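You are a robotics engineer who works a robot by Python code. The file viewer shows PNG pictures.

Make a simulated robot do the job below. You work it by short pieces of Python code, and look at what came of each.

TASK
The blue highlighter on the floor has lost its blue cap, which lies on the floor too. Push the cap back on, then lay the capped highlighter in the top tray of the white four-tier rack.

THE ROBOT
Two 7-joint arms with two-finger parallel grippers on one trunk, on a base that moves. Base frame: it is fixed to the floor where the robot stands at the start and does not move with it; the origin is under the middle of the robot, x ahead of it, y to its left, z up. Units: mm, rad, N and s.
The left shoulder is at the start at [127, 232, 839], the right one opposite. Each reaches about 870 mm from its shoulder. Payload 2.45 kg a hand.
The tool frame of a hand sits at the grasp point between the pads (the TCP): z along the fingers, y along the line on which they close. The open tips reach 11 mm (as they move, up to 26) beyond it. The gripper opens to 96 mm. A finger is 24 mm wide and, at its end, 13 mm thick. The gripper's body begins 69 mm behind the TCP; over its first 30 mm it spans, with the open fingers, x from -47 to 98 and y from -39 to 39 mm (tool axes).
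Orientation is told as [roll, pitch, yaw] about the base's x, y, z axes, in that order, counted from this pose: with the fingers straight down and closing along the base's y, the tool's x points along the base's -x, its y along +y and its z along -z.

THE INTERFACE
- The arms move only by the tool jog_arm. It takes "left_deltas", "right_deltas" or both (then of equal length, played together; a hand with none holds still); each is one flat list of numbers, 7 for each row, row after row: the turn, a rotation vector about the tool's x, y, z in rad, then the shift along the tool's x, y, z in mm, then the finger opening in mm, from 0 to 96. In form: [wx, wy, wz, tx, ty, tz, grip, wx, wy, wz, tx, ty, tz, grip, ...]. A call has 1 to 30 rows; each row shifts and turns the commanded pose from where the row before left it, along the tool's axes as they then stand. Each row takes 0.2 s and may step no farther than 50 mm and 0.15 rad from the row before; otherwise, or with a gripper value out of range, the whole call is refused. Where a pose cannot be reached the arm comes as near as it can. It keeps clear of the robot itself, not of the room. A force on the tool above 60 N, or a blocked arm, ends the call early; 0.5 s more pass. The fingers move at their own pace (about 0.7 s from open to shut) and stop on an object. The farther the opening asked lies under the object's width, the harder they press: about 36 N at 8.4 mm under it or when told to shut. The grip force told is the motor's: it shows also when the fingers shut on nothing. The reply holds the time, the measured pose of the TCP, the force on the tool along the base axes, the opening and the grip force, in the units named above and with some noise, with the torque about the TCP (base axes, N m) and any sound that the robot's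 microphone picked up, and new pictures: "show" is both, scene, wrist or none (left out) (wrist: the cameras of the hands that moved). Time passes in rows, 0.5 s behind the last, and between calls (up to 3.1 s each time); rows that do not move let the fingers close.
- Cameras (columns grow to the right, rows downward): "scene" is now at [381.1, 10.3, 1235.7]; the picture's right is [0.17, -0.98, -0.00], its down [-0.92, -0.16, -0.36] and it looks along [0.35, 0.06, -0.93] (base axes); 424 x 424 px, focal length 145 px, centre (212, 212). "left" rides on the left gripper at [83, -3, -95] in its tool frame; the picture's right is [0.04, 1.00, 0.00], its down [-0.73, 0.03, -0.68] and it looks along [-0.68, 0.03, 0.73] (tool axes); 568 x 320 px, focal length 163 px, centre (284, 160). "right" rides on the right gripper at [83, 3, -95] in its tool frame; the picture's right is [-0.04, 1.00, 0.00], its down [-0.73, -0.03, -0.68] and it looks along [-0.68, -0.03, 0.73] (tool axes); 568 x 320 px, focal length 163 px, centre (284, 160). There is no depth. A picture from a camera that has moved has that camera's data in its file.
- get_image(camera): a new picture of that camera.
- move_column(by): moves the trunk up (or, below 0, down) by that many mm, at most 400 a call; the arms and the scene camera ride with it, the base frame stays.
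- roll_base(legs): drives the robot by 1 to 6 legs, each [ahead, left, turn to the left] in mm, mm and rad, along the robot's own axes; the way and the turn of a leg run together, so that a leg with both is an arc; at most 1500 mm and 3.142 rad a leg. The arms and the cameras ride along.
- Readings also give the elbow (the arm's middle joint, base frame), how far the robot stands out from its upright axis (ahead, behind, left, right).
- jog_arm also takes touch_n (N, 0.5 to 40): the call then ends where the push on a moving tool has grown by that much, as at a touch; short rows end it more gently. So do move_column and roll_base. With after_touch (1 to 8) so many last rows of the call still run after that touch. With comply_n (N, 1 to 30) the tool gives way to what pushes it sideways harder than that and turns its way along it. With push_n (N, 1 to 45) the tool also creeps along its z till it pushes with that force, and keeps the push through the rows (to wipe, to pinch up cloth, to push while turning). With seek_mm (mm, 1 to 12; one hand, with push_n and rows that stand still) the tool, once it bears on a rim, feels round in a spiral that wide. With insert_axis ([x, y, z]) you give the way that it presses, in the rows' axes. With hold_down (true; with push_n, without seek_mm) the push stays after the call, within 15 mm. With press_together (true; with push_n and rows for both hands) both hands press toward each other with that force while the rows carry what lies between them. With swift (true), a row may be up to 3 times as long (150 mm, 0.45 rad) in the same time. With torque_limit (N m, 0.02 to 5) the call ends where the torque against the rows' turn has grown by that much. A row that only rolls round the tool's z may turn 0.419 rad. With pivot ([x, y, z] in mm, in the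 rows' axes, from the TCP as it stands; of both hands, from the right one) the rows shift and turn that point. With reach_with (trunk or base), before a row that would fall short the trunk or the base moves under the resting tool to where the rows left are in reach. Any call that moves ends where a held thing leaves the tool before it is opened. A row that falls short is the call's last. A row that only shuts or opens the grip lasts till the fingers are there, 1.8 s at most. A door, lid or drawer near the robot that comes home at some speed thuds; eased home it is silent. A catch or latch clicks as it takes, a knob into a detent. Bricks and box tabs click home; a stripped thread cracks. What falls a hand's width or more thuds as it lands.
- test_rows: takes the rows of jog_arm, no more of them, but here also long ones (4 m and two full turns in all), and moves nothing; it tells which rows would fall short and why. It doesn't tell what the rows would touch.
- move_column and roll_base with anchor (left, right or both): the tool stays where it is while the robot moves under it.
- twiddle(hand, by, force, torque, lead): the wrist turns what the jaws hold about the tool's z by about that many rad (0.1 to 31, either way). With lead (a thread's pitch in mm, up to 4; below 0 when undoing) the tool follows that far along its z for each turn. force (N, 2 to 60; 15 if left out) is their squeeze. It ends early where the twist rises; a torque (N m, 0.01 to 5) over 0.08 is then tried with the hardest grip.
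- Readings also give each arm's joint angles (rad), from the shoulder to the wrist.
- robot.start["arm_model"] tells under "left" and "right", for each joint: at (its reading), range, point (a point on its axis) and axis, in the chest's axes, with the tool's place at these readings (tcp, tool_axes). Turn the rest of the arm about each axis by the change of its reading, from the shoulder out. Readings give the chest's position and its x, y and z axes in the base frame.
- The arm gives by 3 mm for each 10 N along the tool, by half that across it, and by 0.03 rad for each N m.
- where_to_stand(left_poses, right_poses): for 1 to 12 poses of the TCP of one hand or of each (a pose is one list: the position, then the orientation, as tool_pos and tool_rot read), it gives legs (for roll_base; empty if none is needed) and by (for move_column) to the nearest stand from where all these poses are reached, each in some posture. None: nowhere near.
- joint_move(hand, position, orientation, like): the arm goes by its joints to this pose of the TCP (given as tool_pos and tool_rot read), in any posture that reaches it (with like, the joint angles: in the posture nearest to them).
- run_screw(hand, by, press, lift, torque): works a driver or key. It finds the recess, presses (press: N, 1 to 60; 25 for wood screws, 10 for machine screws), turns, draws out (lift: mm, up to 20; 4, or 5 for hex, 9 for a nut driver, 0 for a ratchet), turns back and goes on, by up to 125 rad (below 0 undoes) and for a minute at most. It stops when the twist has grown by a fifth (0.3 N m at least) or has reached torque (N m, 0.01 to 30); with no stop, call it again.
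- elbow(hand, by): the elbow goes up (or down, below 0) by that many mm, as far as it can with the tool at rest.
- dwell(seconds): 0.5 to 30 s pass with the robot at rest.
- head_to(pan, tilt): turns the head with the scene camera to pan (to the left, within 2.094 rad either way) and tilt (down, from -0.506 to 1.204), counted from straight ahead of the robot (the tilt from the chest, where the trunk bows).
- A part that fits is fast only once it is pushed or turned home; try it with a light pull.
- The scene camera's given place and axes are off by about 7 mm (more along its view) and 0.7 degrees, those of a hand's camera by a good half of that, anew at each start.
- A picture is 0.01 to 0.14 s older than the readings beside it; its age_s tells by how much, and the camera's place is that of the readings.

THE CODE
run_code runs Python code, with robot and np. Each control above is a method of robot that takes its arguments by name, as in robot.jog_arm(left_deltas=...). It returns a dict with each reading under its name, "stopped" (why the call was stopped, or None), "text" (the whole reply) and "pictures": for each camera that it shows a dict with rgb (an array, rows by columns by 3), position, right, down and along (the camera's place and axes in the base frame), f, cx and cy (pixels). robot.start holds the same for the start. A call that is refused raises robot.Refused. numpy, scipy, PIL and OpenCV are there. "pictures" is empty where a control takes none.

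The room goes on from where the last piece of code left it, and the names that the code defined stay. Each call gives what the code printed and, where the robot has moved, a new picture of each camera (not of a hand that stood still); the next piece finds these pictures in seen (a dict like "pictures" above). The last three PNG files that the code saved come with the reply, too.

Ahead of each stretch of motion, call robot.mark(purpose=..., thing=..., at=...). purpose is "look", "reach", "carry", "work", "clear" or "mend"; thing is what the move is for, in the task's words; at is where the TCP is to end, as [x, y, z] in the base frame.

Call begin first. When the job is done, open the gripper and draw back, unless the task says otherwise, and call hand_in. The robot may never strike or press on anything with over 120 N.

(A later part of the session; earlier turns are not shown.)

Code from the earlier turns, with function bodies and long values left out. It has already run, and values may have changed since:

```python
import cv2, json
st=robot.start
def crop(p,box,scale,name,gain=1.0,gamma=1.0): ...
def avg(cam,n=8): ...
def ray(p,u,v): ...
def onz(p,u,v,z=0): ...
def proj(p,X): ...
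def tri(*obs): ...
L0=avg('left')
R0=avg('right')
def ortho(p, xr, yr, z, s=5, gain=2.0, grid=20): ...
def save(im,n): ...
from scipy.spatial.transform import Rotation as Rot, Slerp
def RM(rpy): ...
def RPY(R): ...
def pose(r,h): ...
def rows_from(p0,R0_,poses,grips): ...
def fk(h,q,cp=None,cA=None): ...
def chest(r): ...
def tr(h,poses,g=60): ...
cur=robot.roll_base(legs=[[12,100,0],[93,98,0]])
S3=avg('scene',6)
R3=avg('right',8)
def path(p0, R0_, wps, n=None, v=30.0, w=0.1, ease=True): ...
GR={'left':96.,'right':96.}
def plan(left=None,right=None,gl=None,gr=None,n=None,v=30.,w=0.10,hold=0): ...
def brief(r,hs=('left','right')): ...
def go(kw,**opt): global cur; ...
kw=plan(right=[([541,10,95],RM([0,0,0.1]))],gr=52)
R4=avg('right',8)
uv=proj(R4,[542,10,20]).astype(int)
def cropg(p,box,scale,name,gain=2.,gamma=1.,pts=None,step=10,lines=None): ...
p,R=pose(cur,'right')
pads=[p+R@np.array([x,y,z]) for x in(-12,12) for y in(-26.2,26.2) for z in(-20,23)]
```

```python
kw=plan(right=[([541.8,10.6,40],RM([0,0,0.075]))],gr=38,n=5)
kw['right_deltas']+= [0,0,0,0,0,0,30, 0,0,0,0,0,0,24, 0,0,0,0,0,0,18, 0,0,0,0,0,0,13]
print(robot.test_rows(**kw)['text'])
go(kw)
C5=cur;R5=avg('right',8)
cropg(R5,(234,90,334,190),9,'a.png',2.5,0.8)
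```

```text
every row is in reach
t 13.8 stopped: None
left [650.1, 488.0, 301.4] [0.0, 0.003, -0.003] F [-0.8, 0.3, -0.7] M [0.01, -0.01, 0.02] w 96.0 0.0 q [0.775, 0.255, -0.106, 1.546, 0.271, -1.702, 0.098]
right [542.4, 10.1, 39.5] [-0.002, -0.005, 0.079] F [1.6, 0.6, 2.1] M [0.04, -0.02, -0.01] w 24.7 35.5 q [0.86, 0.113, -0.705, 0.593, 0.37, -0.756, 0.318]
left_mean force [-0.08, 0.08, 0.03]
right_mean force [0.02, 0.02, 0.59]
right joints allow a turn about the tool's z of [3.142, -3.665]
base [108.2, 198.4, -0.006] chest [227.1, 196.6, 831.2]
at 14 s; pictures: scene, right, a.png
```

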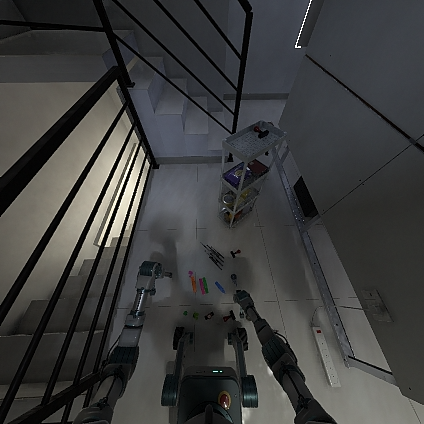

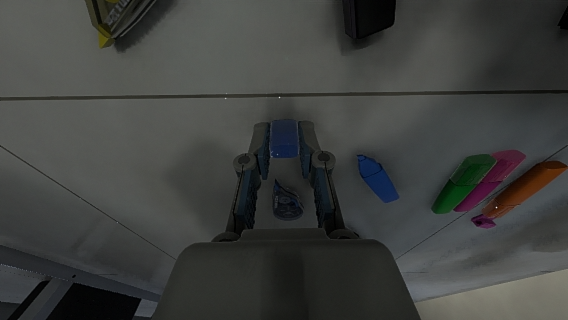

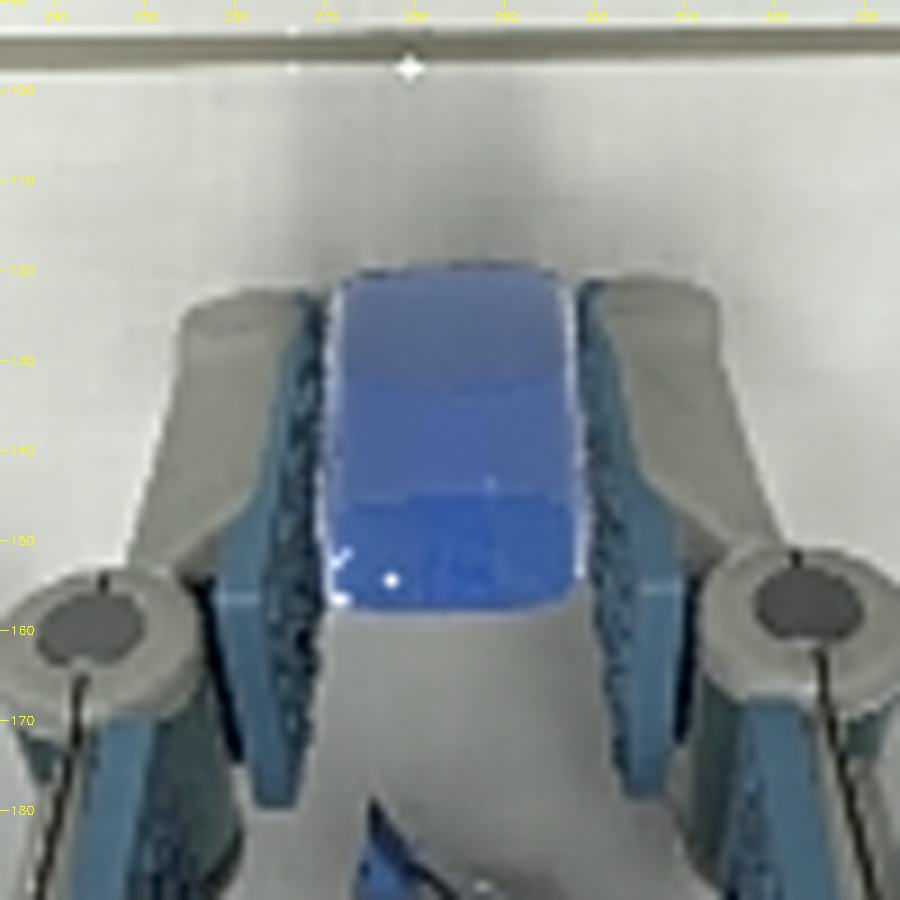

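```python
def Rz(a): return Rot.from_euler('z',a).as_matrix()
def B(p,R=None,r=None):
    x,y,h=(r or cur)['robot x, y, heading'];Q=Rz(h);P_=np.array([x,y,0])+Q@np.array(p,float)
    return P_ if R is None else (P_,Q@R)
def asm(c,phi,gap):
    a=np.array([0,-np.cos(phi),np.sin(phi)]);zl=np.array([0,-np.sin(phi),-np.cos(phi)])
    RL=np.c_[a,np.cross(zl,a),zl];RR=np.c_[-zl,np.cross(-a,-zl),-a]
    return (np.array(c,float),RL),(np.array(c,float)+a*gap,RR)
for c,phi in (([430,20,420],0.7),([450,20,480],0.7),([400,20,400],0.6),([450,30,420],0.8)):
    l,r1=asm(c,phi,140);_,r2=asm(c,phi,68)
    pl,Rl=pose(cur,'left');pr,Rr=pose(cur,'right')
    t=robot.test_rows(left_deltas=rows_from(pl,Rl,[(pl,Rl),(pl,Rl),B(*l),B(*l)],[20]*4),right_deltas=rows_from(pr,Rr,[(pr+[0,0,100],Rr),B(*r1),B(*r1),B(*r2)],[13]*4))['text']
    print(c,phi,t)
print(tr('left',[B([300,420,250],RM([0,0,1.2])),B([53,470,110],RM([0,0,2.34])),B([53,470,25],RM([0,0,2.34]))]))
OBS=[(338,-175,26),(430,-68,24),(418,35,12),(418,100,16),(420,235,12),(445,180,12),(432,303,24),(448,372,16)]
def simbase(s,legs,arc=True):
    x,y,h=s;best=1e9
    for a,l,t in legs:
        h0=h
        for i in range(50):
            hh=h+t/100 if arc else h0
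            x+=(a*np.cos(hh)-l*np.sin(hh))/50;y+=(a*np.sin(hh)+l*np.cos(hh))/50;h+=t/50
            for ox,oy,rr in OBS:
                d=Rz(-h)[:2,:2]@[ox-x,oy-y];e=np.maximum(np.abs(d)-[275,228],0);best=min(best,np.linalg.norm(e)-rr)
        print('  ',round(x),round(y),round(h,2),'min clear',round(best))
legs=[[-80,-8,-0.2],[0,0,-0.85],[35,115,-0.515]]
simbase(cur['robot x, y, heading'],legs);simbase(cur['robot x, y, heading'],legs,False)
```

```text
[430, 20, 420] 0.7 every row is in reach
[450, 20, 480] 0.7 every row is in reach
[400, 20, 400] 0.6 every row is in reach
[450, 30, 420] 0.8 every row is in reach
every row is in reach
   28 199 -0.21 min clear 21
   28 199 -1.06 min clear 21
   147 194 -1.57 min clear 21
   28 191 -0.21 min clear 21
   28 191 -1.06 min clear 21
   145 217 -1.57 min clear 21
at 14 s; pictures: scene
```

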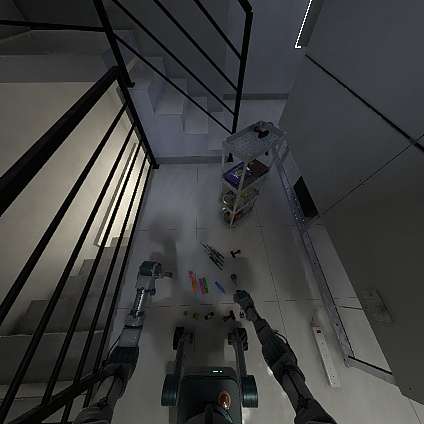

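```python
CA=[430,20,420];PHI=0.7
l,r1=asm(CA,PHI,135)
pr,Rr=pose(cur,'right')
kw=plan(right=[(pr+[-3,0,70],Rr),B(*r1)],v=36,w=0.125)
print(robot.test_rows(**kw)['text'])
robot.mark(purpose="carry",thing="blue cap",at=B(*r1)[0].round().tolist())
go(kw)
if cur['stopped'] is None and cur['right_gripper_width']>22:
    robot.mark(purpose="reach",thing="blue highlighter",at=[622,137,27])
    cur=robot.roll_base(legs=[[-80,-8,-0.2],[0,0,-0.85],[40,118,-0.515]]);brief(cur);print(cur['stands out'])
S6=avg('scene',6)
save(ortho(S6,(100,720),(-320,480),10,1.3,1.7,50),'a.png')
```

```text
every row is in reach
t 18.5 stopped: None
left [650.1, 487.9, 301.5] [0.0, 0.003, -0.003] F [0.4, 0.4, 0.5] M [0.0, -0.03, 0.02] w 96.0 0.1 q [0.775, 0.255, -0.106, 1.546, 0.271, -1.702, 0.098]
right [539.6, 110.4, 507.3] [-0.012, 0.873, -1.59] F [-1.3, -0.1, 0.4] M [-0.01, -0.03, -0.02] w 24.7 35.0 q [0.593, 0.304, -0.145, 2.231, 1.171, -1.698, 2.241]
right joints allow a turn about the tool's z of [0.873, -5.411]
base [108.2, 198.4, -0.006] chest [227.0, 196.2, 831.1]
t 23.4 stopped: None
left [445.3, -349.9, 301.5] [0.002, 0.004, -1.56] F [-0.1, 0.7, -0.2] M [0.03, -0.04, 0.02] w 96.0 0.1 q [0.775, 0.253, -0.106, 1.546, 0.269, -1.703, 0.098]
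right [67.1, -244.5, 508.9] [-0.011, 0.873, 3.137] F [-0.1, -1.1, -1.0] M [-0.02, -0.02, 0.0] w 24.7 34.7 q [0.592, 0.304, -0.145, 2.231, 1.169, -1.698, 2.239]
base [146.6, 193.0, -1.56] chest [147.9, 68.9, 830.7]
[591.0, 310.0, 377.0, 395.0]
at 23 s; pictures: scene, right, left, a.png
```

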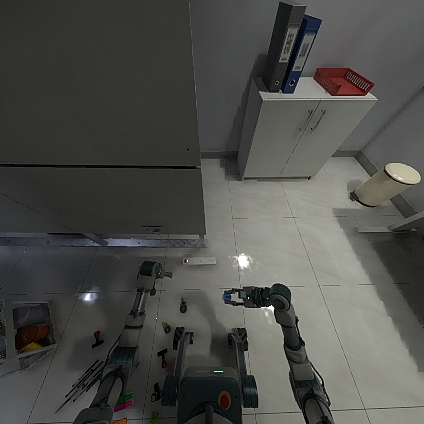

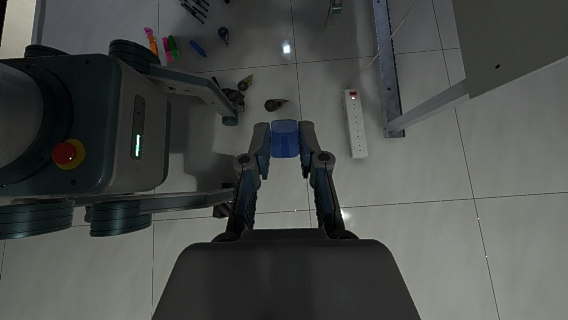

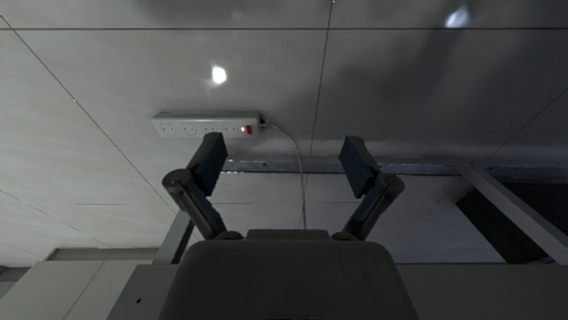

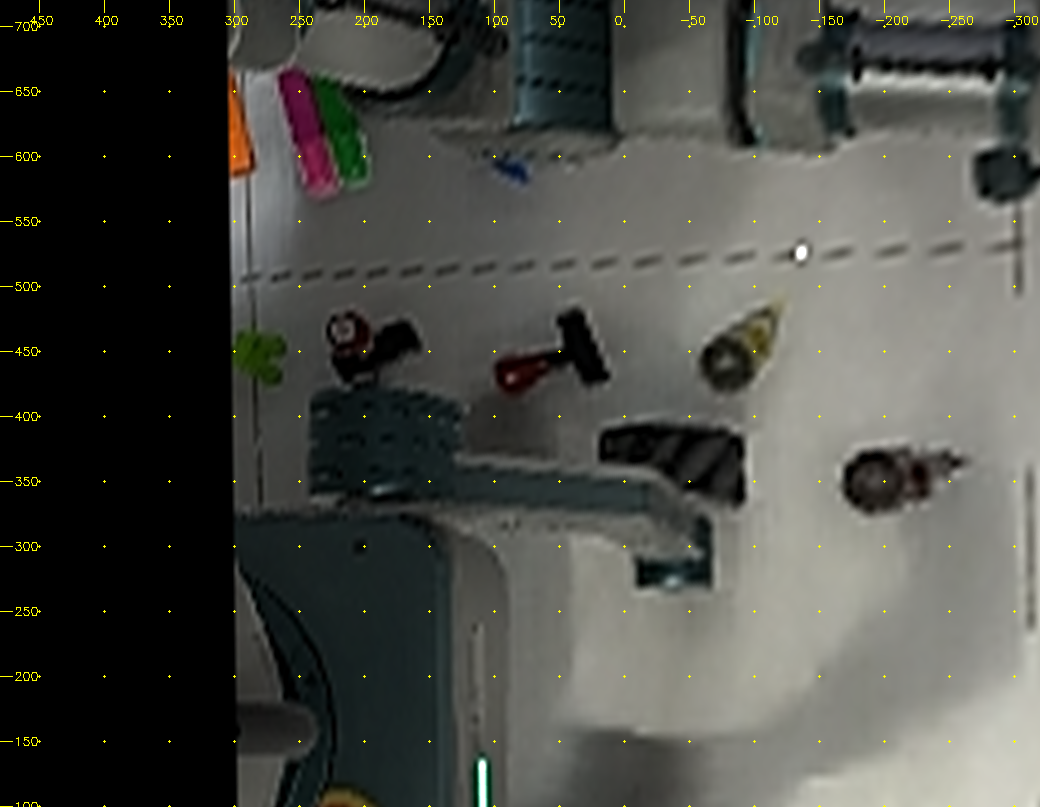

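```python
R6=avg('right',8);C6=cur
kw=plan(left=[([590,-90,225],RM([0,0,-0.35])),([622,137,80],RM([0,0,0.775]))],gl=50,v=38,w=0.135)
print(len(kw['left_deltas'])//7,robot.test_rows(**kw)['text'])
go(kw)
C7=cur;L7=avg('left',8)
save(ortho(L7,(555,675),(70,190),8,8,2,10),'a.png')
cropg(L7,(220,30,350,195),6,'b.png',2.2,0.9)
```

```text
19 every row is in reach
t 28.4 stopped: None
left [620.8, 139.2, 82.5] [0.004, 0.002, 0.775] F [-0.1, 0.9, 0.3] M [0.02, 0.01, -0.02] w 50.5 0.0 q [0.166, -0.042, 1.056, 1.131, 0.443, -0.927, 1.035]
right [66.8, -243.6, 507.8] [-0.011, 0.873, 3.137] F [0.2, 0.4, -0.9] M [0.0, 0.03, -0.02] w 24.7 35.3 q [0.595, 0.302, -0.147, 2.225, 1.169, -1.698, 2.239]
left joints allow a turn about the tool's z of [6.283, -2.967]
base [146.9, 193.1, -1.558] chest [146.8, 70.6, 831.1]
at 28 s; pictures: scene, left, a.png, b.png
```

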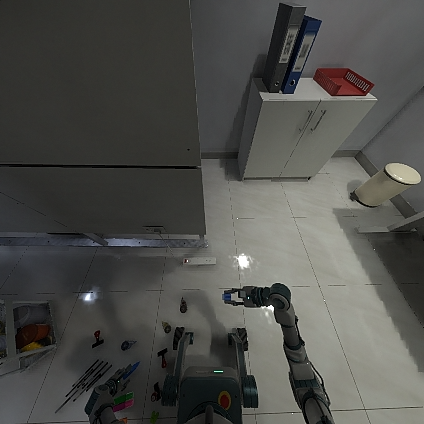

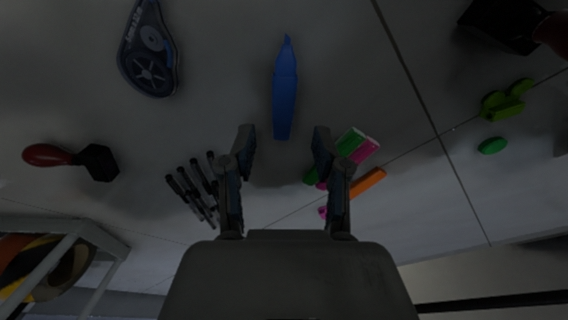

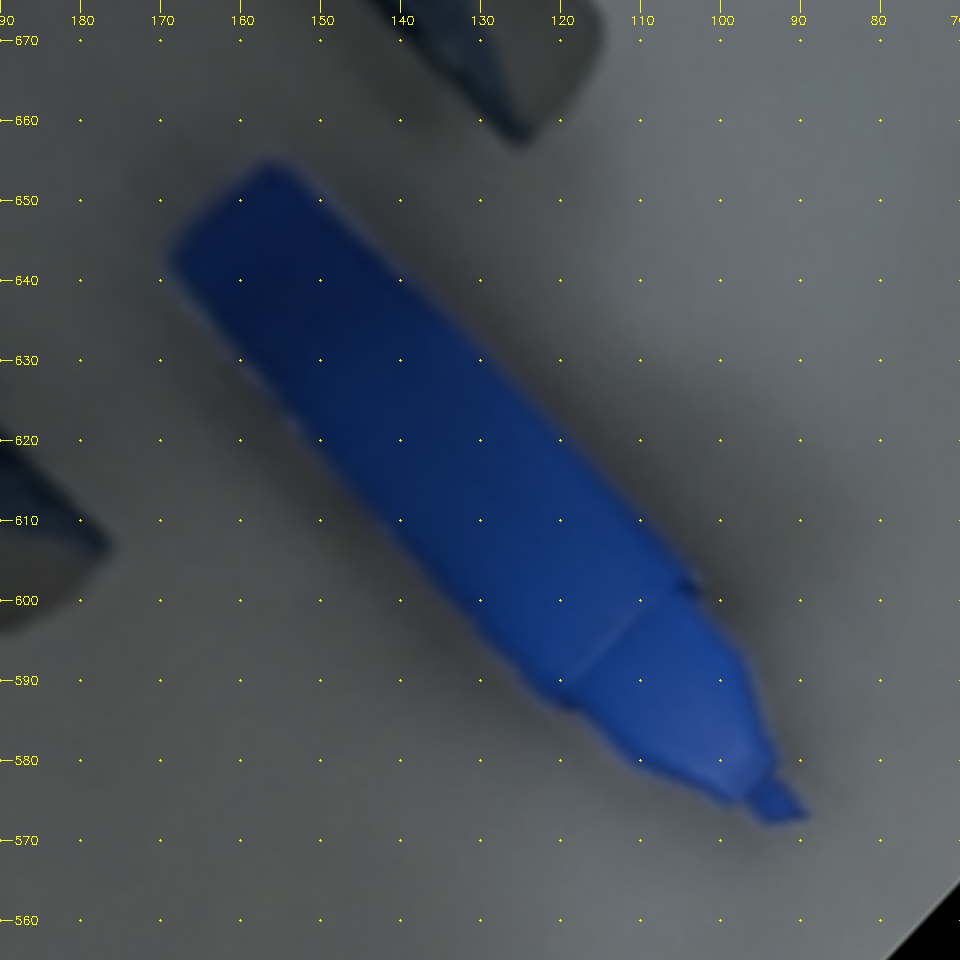

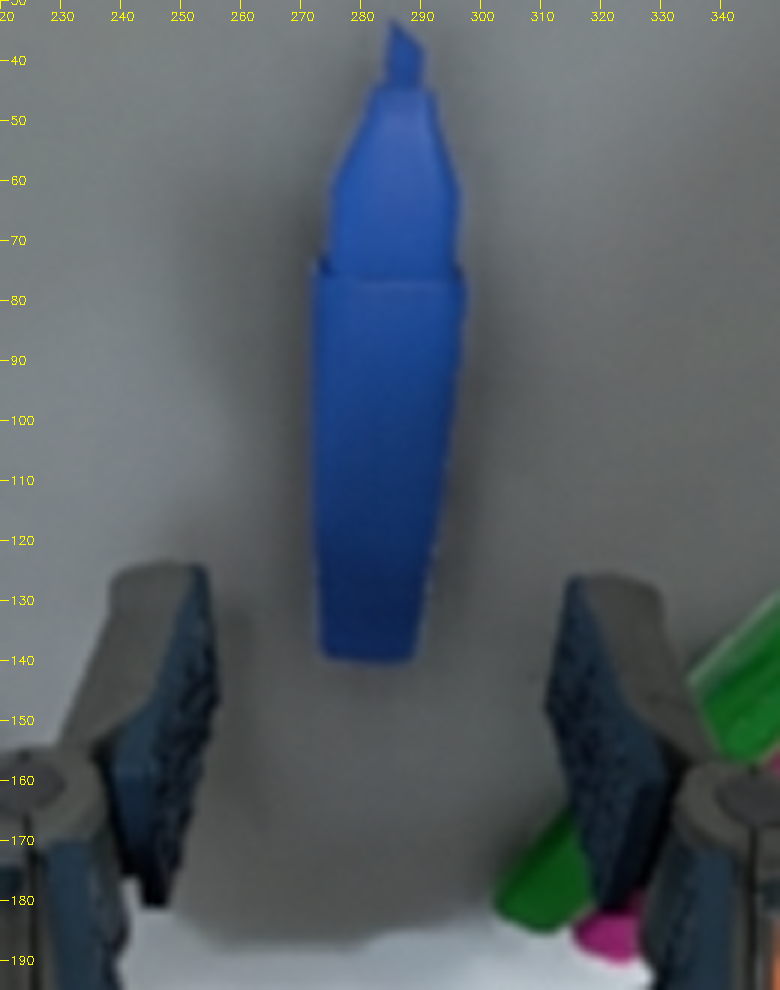

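```python
def samp(p,X):
    uv=(proj(p,X)-0.5).astype(np.float32)
    return cv2.remap(p['rgb'].astype(np.float32),uv[...,0],uv[...,1],cv2.INTER_CUBIC)
o=np.array([594.5,111.7,8]);Rg=RM([0,0,0.762]);ax=Rg[:,0];ay=Rg[:,1]
ss=np.arange(-72,34,4.);ts=np.arange(-18,18.01,0.1)
im=samp(L7,o+ss[:,None,None]*ax+ts[None,:,None]*ay)
for s,row in zip(ss,im):
    rr=row[:,0];mid=rr[170:190].mean()
    a=np.where(rr<(mid+rr[:15].mean())/2)[0];b=np.where(rr<(mid+rr[-15:].mean())/2)[0]
    if len(a) and len(b): print(s,round((ts[a[0]]+ts[b[-1]])/2,2),round(ts[b[-1]]-ts[a[0]],1))
p,R=pose(cur,'left')
pads=[p+R@np.array([x,y,z]) for x in(-12,12) for y in(-25.2,25.2) for z in(-19,23)]
cropg(L7,(220,110,350,195),9,'c.png',2.5,0.8,pts=proj(L7,pads))
print(R.T@(L7['position']-p),R.T@L7['right'],R.T@L7['down'],R.T@L7['along'])
```

```text
-72.0 -0.65 19.5
-68.0 -0.6 19.8
-64.0 -0.45 20.5
-60.0 -0.45 20.9
-56.0 -0.75 21.1
-52.0 -0.35 22.3
-48.0 -0.7 22.6
-44.0 -0.45 23.5
-40.0 -0.25 23.7
-36.0 -0.05 24.5
-32.0 -0.3 24.2
-28.0 -0.15 24.5
-24.0 -0.1 24.6
-20.0 -0.05 24.9
-16.0 -0.15 24.5
-12.0 0.0 25.0
-8.0 -0.3 24.8
-4.0 -0.05 25.3
0.0 0.0 23.2
4.0 0.1 20.2
8.0 0.2 20.2
12.0 0.25 19.5
16.0 0.35 15.9
20.0 0.25 13.1
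24.0 0.1 7.8
28.0 0.45 5.3
32.0 -0.05 18.1
[ 83.37   -4.1   -92.751] [0.038 0.999 0.001] [-0.734  0.029 -0.678] [-0.678  0.025  0.735]
at 28 s; pictures: c.png
```

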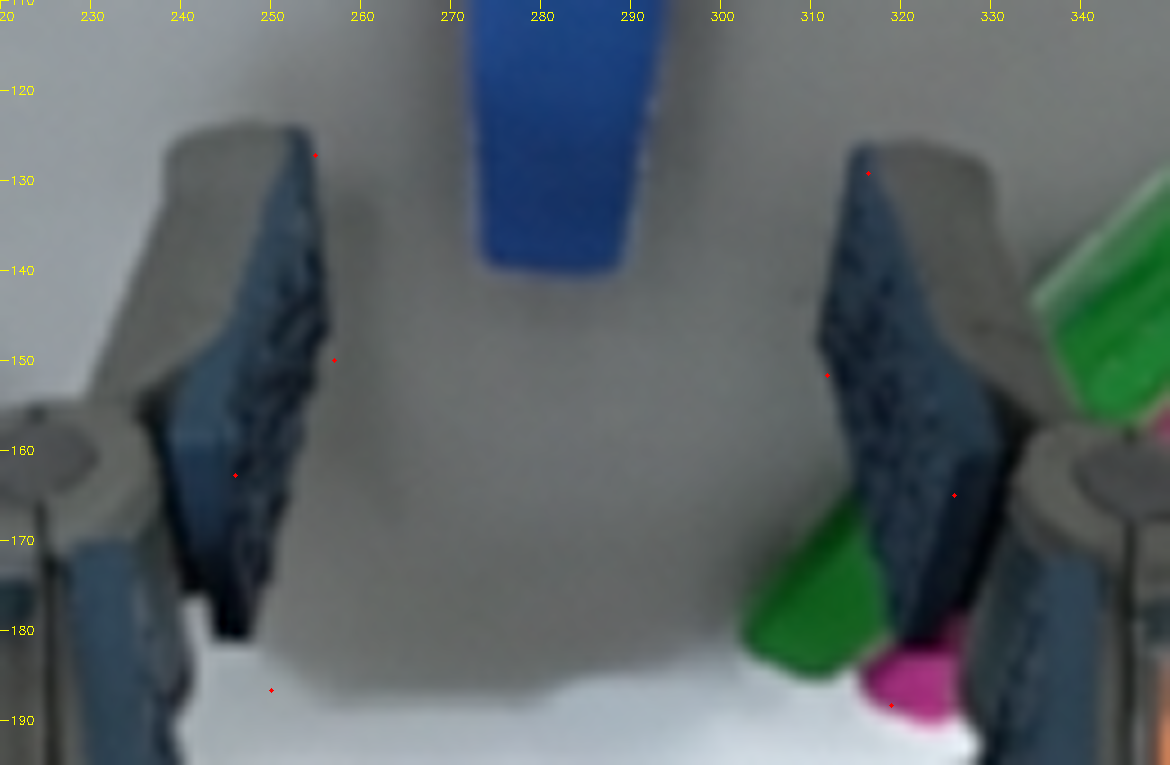

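```python
CAMT={}
for h,(pp,cc) in {'left':(L0,st),'right':(R0,st)}.items():
    p,R=pose(cc,h);CAMT[h]=(R.T@(pp['position']-p),R.T@np.c_[pp['right'],pp['down'],pp['along']])
def campose(pp,h):
    t,A=CAMT[h];R=Rot.from_matrix(np.c_[pp['right'],pp['down'],pp['along']]@A.T).as_matrix();return pp['position']-R@t,R
for i in range(3):
    p,R=campose(robot.get_image(camera='left')['pictures']['left'],'left');print(p,RPY(R))
def setcur(h,p,R):
    cur[h+'_tool_pos']=list(p);cur[h+'_tool_rot']=list(RPY(R))
setcur('left',[622,137,80],RM([0,0,0.775]))
gp=o-22*ax-0.15*ay;gp[2]=27.0;print(gp)
kw=plan(left=[(gp,RM([0,0,0.752]))],gl=38,n=6)
kw['left_deltas']+= [0,0,0,0,0,0,31, 0,0,0,0,0,0,25, 0,0,0,0,0,0,18, 0,0,0,0,0,0,13]
print(robot.test_rows(**kw)['text'])
robot.mark(purpose="reach",thing="blue highlighter",at=gp.round().tolist())
go(kw)
C8=cur;L8=avg('left',8)
p,R=campose(L8,'left');print(p,RPY(R))
cropg(L8,(220,30,350,195),6,'b.png',2.2,0.9)
```

```text
[621.605 139.122  79.616] [0.004 0.002 0.771]
[621.605 139.122  79.616] [0.004 0.002 0.771]
[621.605 139.122  79.616] [0.004 0.002 0.771]
[610.52 126.78  27.  ]
every row is in reach
t 31.4 stopped: None
left [608.9, 126.4, 28.4] [0.001, 0.001, 0.757] F [-0.2, -0.1, 0.6] M [-0.03, 0.03, 0.03] w 24.8 34.4 q [0.271, 0.045, 1.031, 0.801, 0.466, -0.723, 0.953]
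right [66.7, -243.6, 507.8] [-0.011, 0.873, 3.137] F [-0.5, 0.2, -0.4] M [-0.01, 0.0, 0.01] w 24.7 35.9 q [0.595, 0.302, -0.147, 2.225, 1.169, -1.698, 2.239]
left_mean force [-0.1, -0.06, 0.54]
right_mean force [-0.13, -0.09, -0.09]
left joints allow a turn about the tool's z of [6.283, -2.967]
base [146.9, 193.1, -1.558] chest [146.8, 70.5, 831.1]
[610.032 127.753  28.835] [-0.001  0.     0.755]
at 31 s; pictures: scene, left, b.png
```

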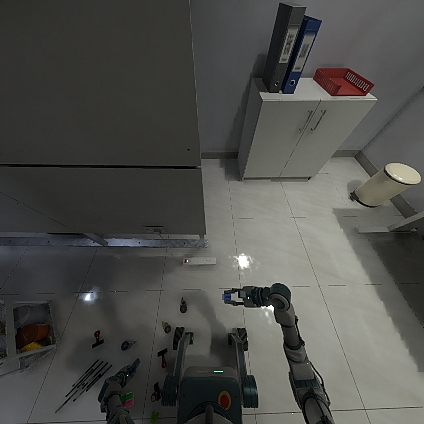

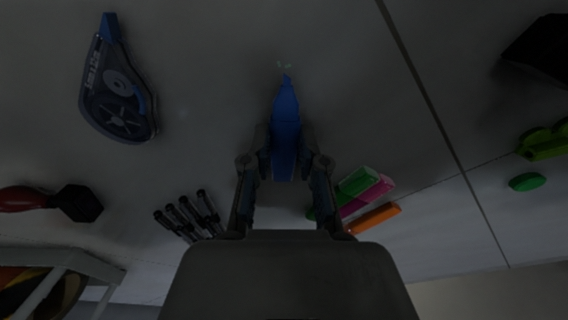

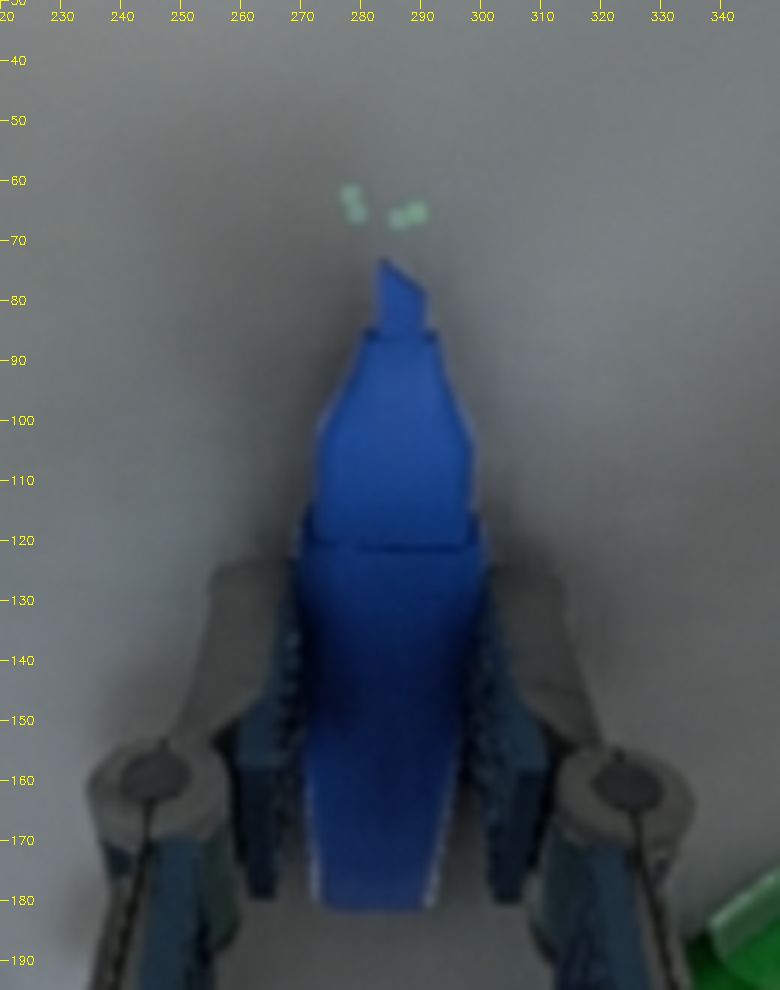

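```python
pr,Rr=pose(cur,'right');pl,Rl=pose(cur,'left')
RLt=np.c_[-Rr[:,2],-Rr[:,1],-Rr[:,0]]
pLt=pr+Rr[:,2]*104-RLt[:,2]*21.1
print(pLt,RPY(RLt))
sl=Slerp([0,1],Rot.from_matrix([Rl,RLt]))
wps=[(pl+[0,-3,70],Rl),(B([300,390,300]),sl(0.5).as_matrix()),(pLt-RLt[:,0]*60,sl(0.95).as_matrix()),(pLt,RLt)]
kw=plan(left=wps,v=36,w=0.12)
print(len(kw['left_deltas'])//7,robot.test_rows(**kw)['text'])
n=len(kw['left_deltas'])//7
print(robot.test_rows(left_deltas=kw['left_deltas']+[0,0,0,0,0,0,13]*2,right_deltas=[0,0,0,0,0,0,13]*n+[0,0,0,0,0,45,13,0,0,0,0,0,14,13])['text'])
```

```text
[ 159.948 -242.884  457.149] [0.009 0.698 0.01 ]
24 every row is in reach
every row is in reach
at 31 s; pictures: scene
```

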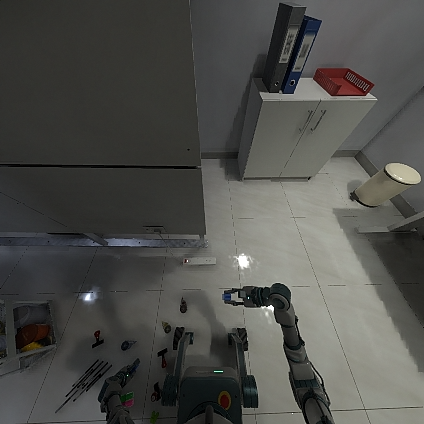

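```python
robot.mark(purpose="carry",thing="blue highlighter",at=pLt.round().tolist())
go(kw)
def both(tag=None):
    global LA,RA
    LA=avg('left',8);RA=avg('right',8)
    pl,Rl=campose(LA,'left');pr,Rr=campose(RA,'right')
    print('cam-derived: right TCP in left frame',Rl.T@(pr-pl),'axis',Rl.T@Rr[:,2],'y',Rl.T@Rr[:,1])
    pl,Rl=pose(cur,'left');pr,Rr=pose(cur,'right')
    print('readings   : right TCP in left frame',Rl.T@(pr-pl),'axis',Rl.T@Rr[:,2],'y',Rl.T@Rr[:,1])
both();C9=cur;L9=LA;R9=RA
cropg(LA,(230,0,340,135),8,'a.png',2.2,0.9)
cropg(RA,(244,60,324,165),10,'b.png',2.2,0.9)
```

```text
t 37.4 stopped: None
left [159.6, -239.2, 456.3] [0.012, 0.694, 0.009] F [-0.4, 0.8, 0.7] M [0.05, 0.0, -0.02] w 24.8 34.5 q [0.593, 0.065, -0.339, 2.145, 0.733, -1.784, 2.197]
right [66.7, -244.1, 507.5] [-0.009, 0.875, 3.139] F [0.1, 0.2, -0.1] M [0.02, 0.01, -0.03] w 24.7 35.2 q [0.592, 0.304, -0.147, 2.229, 1.169, -1.696, 2.239]
left joints allow a turn about the tool's z of [6.283, -1.047]
base [146.9, 193.1, -1.558] chest [147.8, 70.1, 832.0]
cam-derived: right TCP in left frame [103.527  -5.423  20.185] axis [-1.     0.002  0.003] y [-0.002 -1.    -0.004]
readings   : right TCP in left frame [104.191  -4.304  20.039] axis [-1.     0.     0.002] y [-0.    -1.    -0.005]
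at 37 s; pictures: scene, left, a.png, b.png
```

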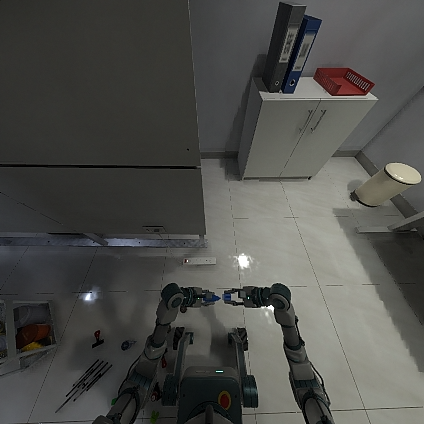

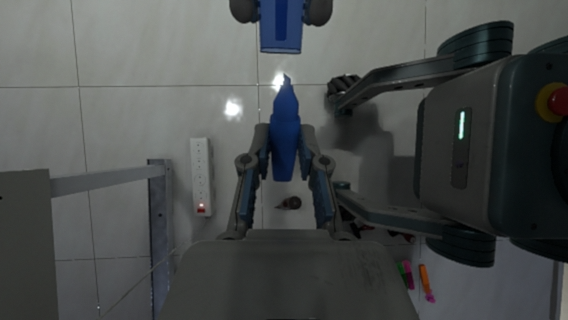

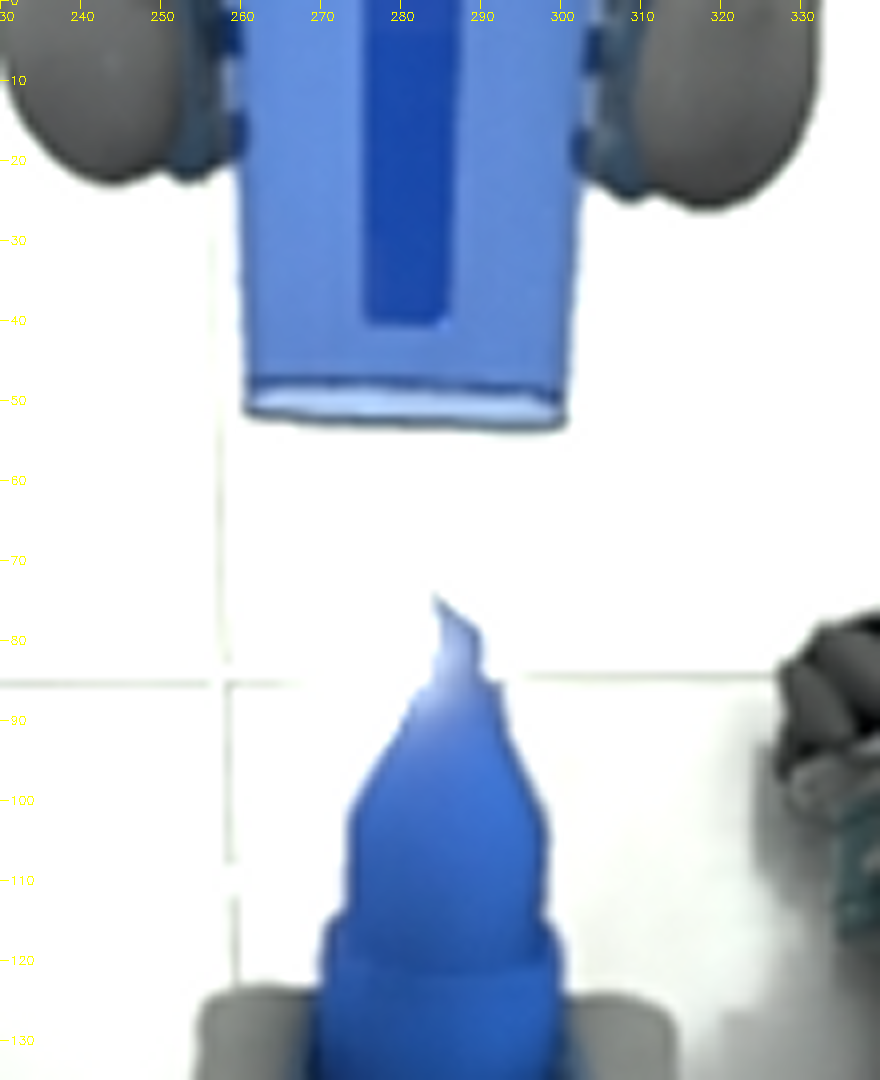

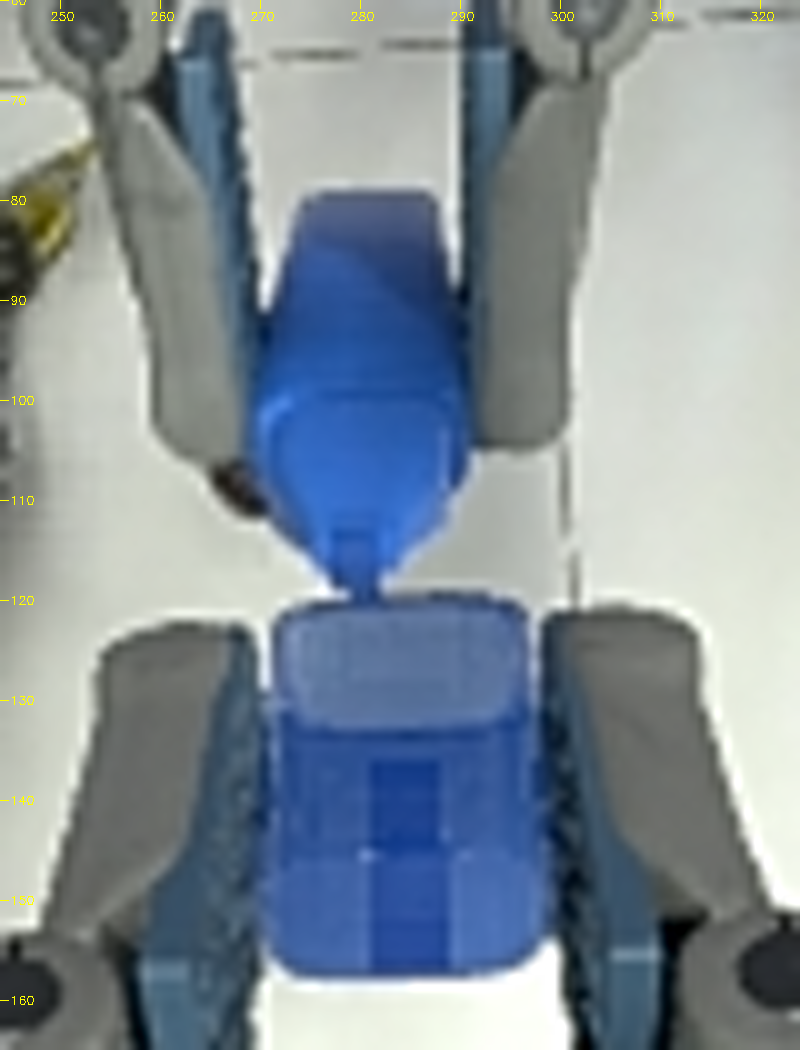

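```python
pl,Rl=campose(L9,'left')
def tl(a,b):
    X,e=tri((L9,*a),(R9,*b));return Rl.T@(X-pl),e
print('mouth c',tl((280.7,50.4),(284.3,126.5)))
print('mouth top',tl((281,47.0),(284.1,119.4)))
print('mouth bot',tl((280.5,53.3),(284.4,133.3)))
print('shoulder top',tl((285.2,121.7),(280,99)))
print('nib base top',tl((286.8,86.5),(279.4,112)))
cropg(R9,(262,88,306,140),20,'b.png',2.2,1.0,step=5)
cropg(L9,(255,40,315,130),12,'a.png',1.6,1.0,step=5)
```

```text
mouth c (array([66.046, -5.592, 19.252]), [0.4, 0.4])
mouth top (array([68.985, -5.548, 10.251]), [0.6, 0.6])
mouth bot (array([62.983, -5.574, 28.835]), [0.2, 0.2])
shoulder top (array([24.085, -1.065, 10.25 ]), [0.5, 0.5])
nib base top (array([47.529, -0.948, 13.733]), [0.3, 0.3])
at 37 s; pictures: b.png, a.png
```

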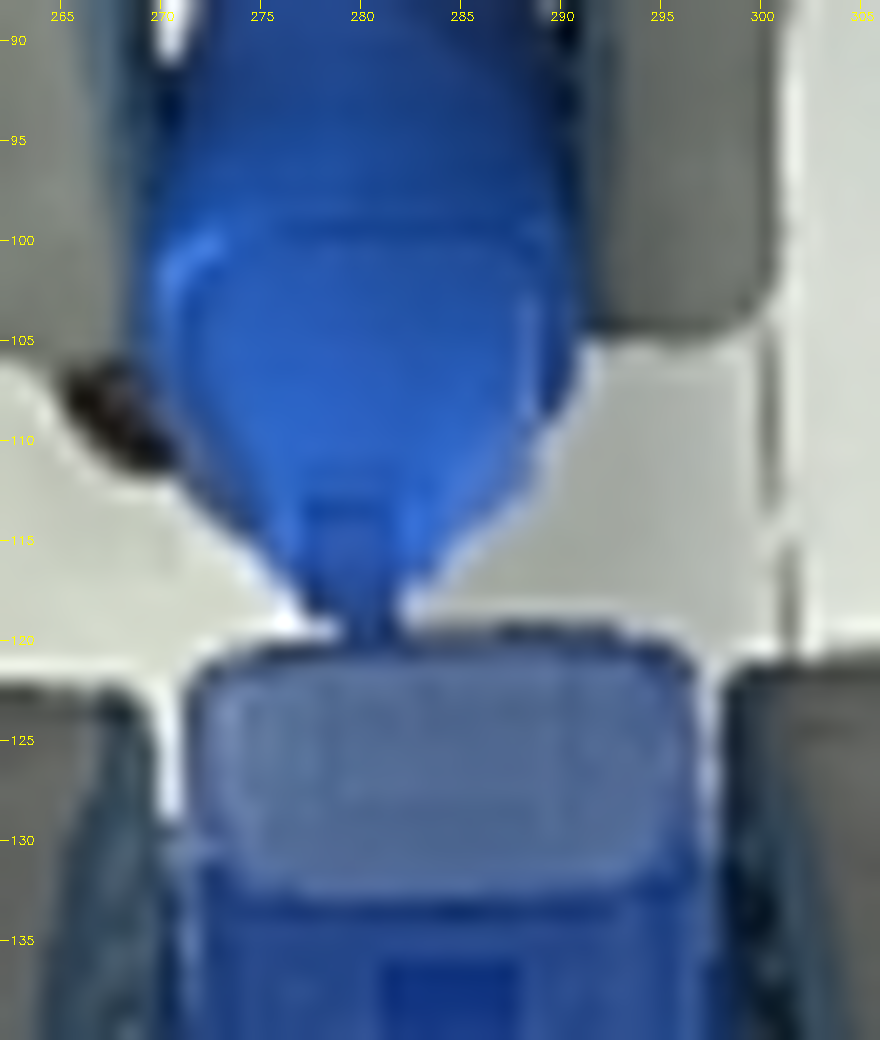

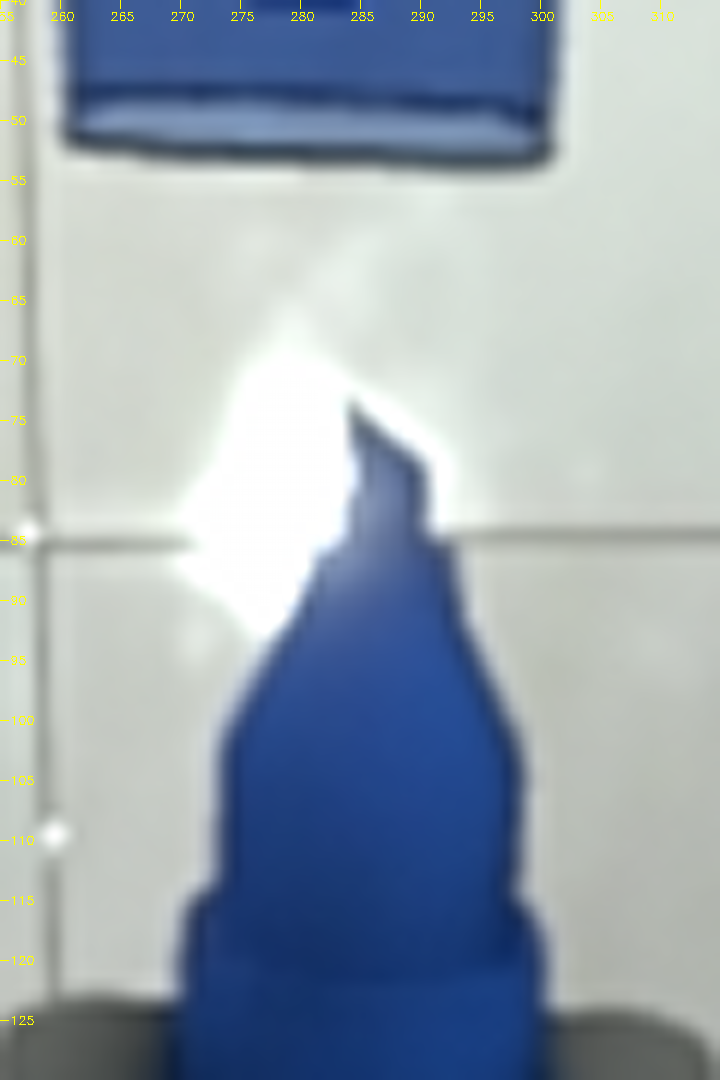

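```python
print('mouth top',tl((280.5,53.4),(284.1,119.4)))
print('mouth bot',tl((281,47.2),(284.4,133.8)))
print('nib base c',tl((286.8,85.6),(279.4,115)))
print('finger tips',tl((284.5,123.5),(280,105.8)))
def ring(x,y,z,a,b,n=4):
    t=np.linspace(0,2*np.pi,60);c,s=np.cos(t),np.sin(t)
    return np.c_[np.full_like(t,x),y+a*np.sign(c)*np.abs(c)**(2/n),z+b*np.sign(s)*np.abs(s)**(2/n)]
rings=[ring(66,-5.6,19.6,12.4,7.6),ring(24,-1.05,17.6,12.4,7.5),ring(34.5,-1,17.6,10,5.6),ring(47.3,-1,17.6,4.2,3.6)]
cropg(R9,(262,88,306,140),20,'b.png',2.6,1.0,step=5,lines=[(proj(R9,pl+r_@Rl.T),(255,60,0)) for r_ in rings])
cropg(L9,(255,40,315,130),12,'a.png',1.8,1.0,step=5,lines=[(proj(L9,pl+r_@Rl.T),(255,60,0)) for r_ in rings])
```

```text
mouth top (array([65.749, -5.618, 12.035]), [0.5, 0.5])
mouth bot (array([66.523, -5.483, 27.062]), [0.4, 0.4])
nib base c (array([46.918, -0.807, 17.301]), [0.3, 0.3])
finger tips (array([16.014, -0.753, 21.634]), [0.0, 0.0])
at 37 s; pictures: b.png, a.png
```

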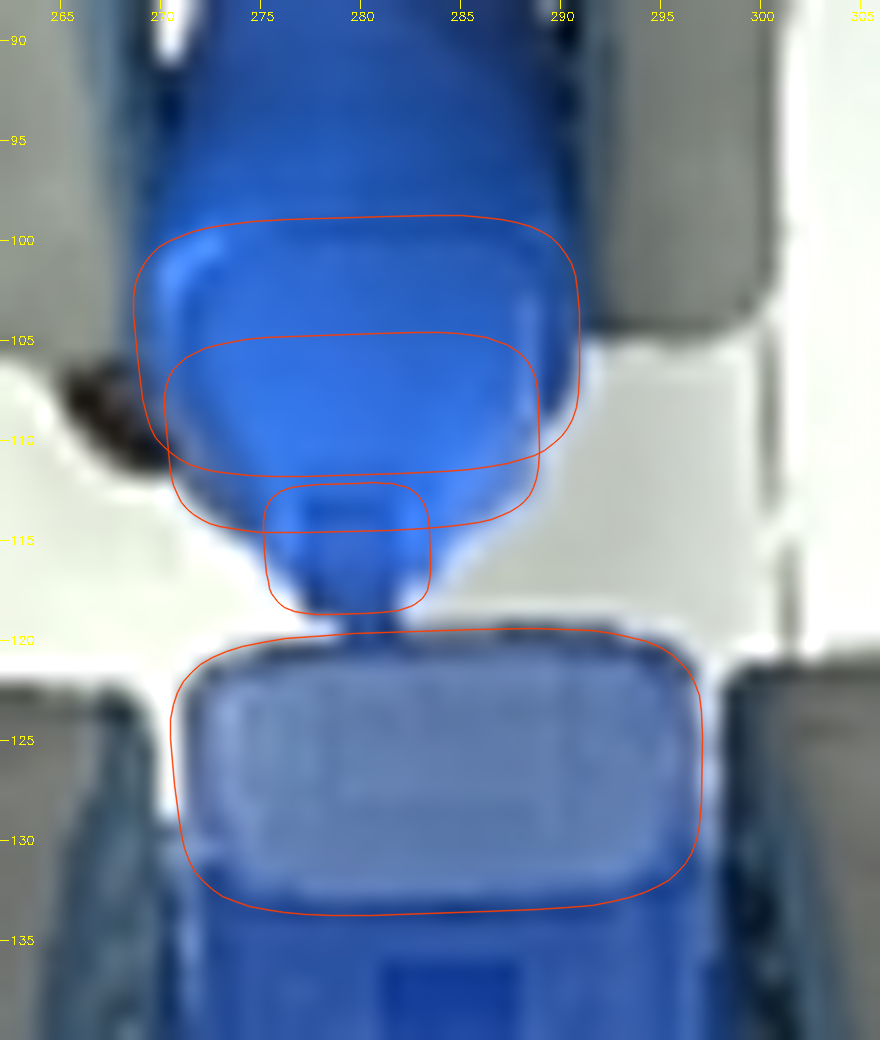

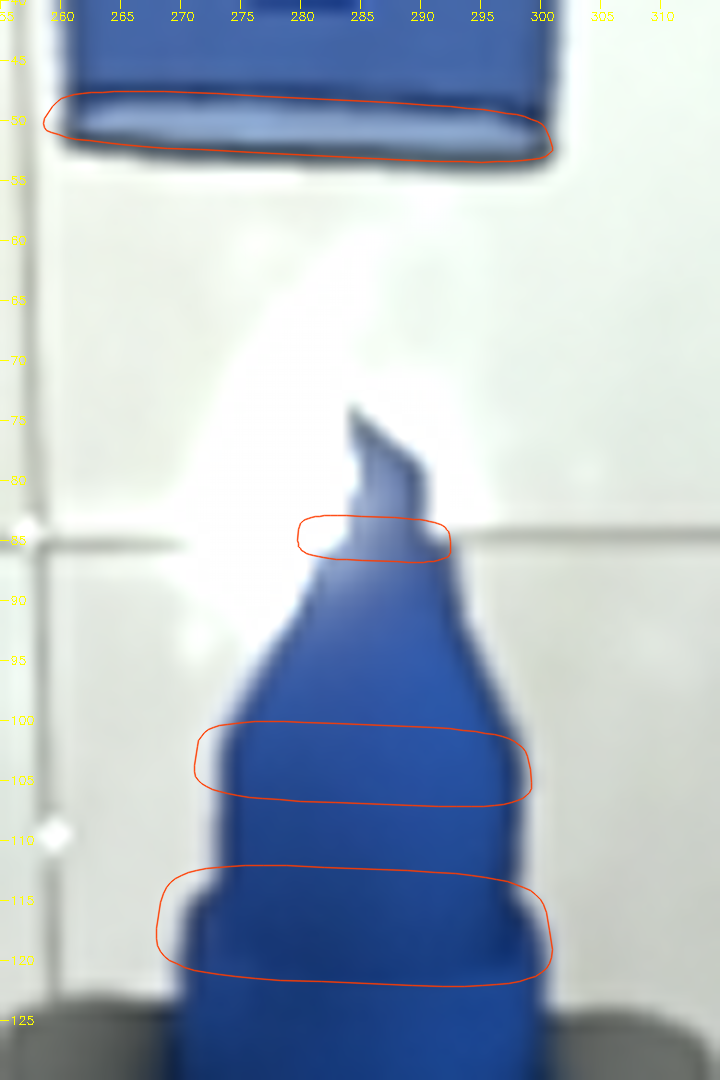

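```python
pr,Rr=pose(cur,'right')
robot.mark(purpose="work",thing="blue cap",at=(pr+Rr@[2.2,-4.6,42]).round().tolist())
go({'right_deltas':[0,0,0,1.1,-2.3,4,13, 0,0,0,1.1,-2.3,6,13, 0,0,0,0,0,6,13, 0,0,0,0,0,6,13, 0,0,0,0,0,4,13]},touch_n=6)
both();C10=cur;L10=LA;R10=RA
cropg(RA,(262,95,306,150),18,'b.png',2.6,1.0,step=5)
cropg(LA,(255,50,315,135),12,'a.png',1.8,1.0,step=5)
```

```text
t 39.6 stopped: None
left [159.7, -239.3, 456.2] [0.012, 0.694, 0.009] F [-1.5, 0.7, -0.7] M [0.04, -0.02, 0.0] w 24.8 34.9 q [0.593, 0.065, -0.339, 2.143, 0.733, -1.784, 2.197]
right [86.6, -241.7, 492.5] [-0.009, 0.875, 3.139] F [-0.5, 0.4, 0.9] M [0.0, 0.0, 0.01] w 24.7 35.6 q [0.572, 0.274, -0.202, 2.21, 1.107, -1.656, 2.222]
right joints allow a turn about the tool's z of [0.873, -5.411]
base [146.9, 193.1, -1.558] chest [147.8, 70.1, 832.0]
cam-derived: right TCP in left frame [78.281 -2.246 19.635] axis [-1.     0.004  0.003] y [-0.004 -1.    -0.004]
readings   : right TCP in left frame [79.424 -1.968 18.842] axis [-1.     0.     0.002] y [-0.    -1.    -0.005]
at 40 s; pictures: scene, right, b.png, a.png
```

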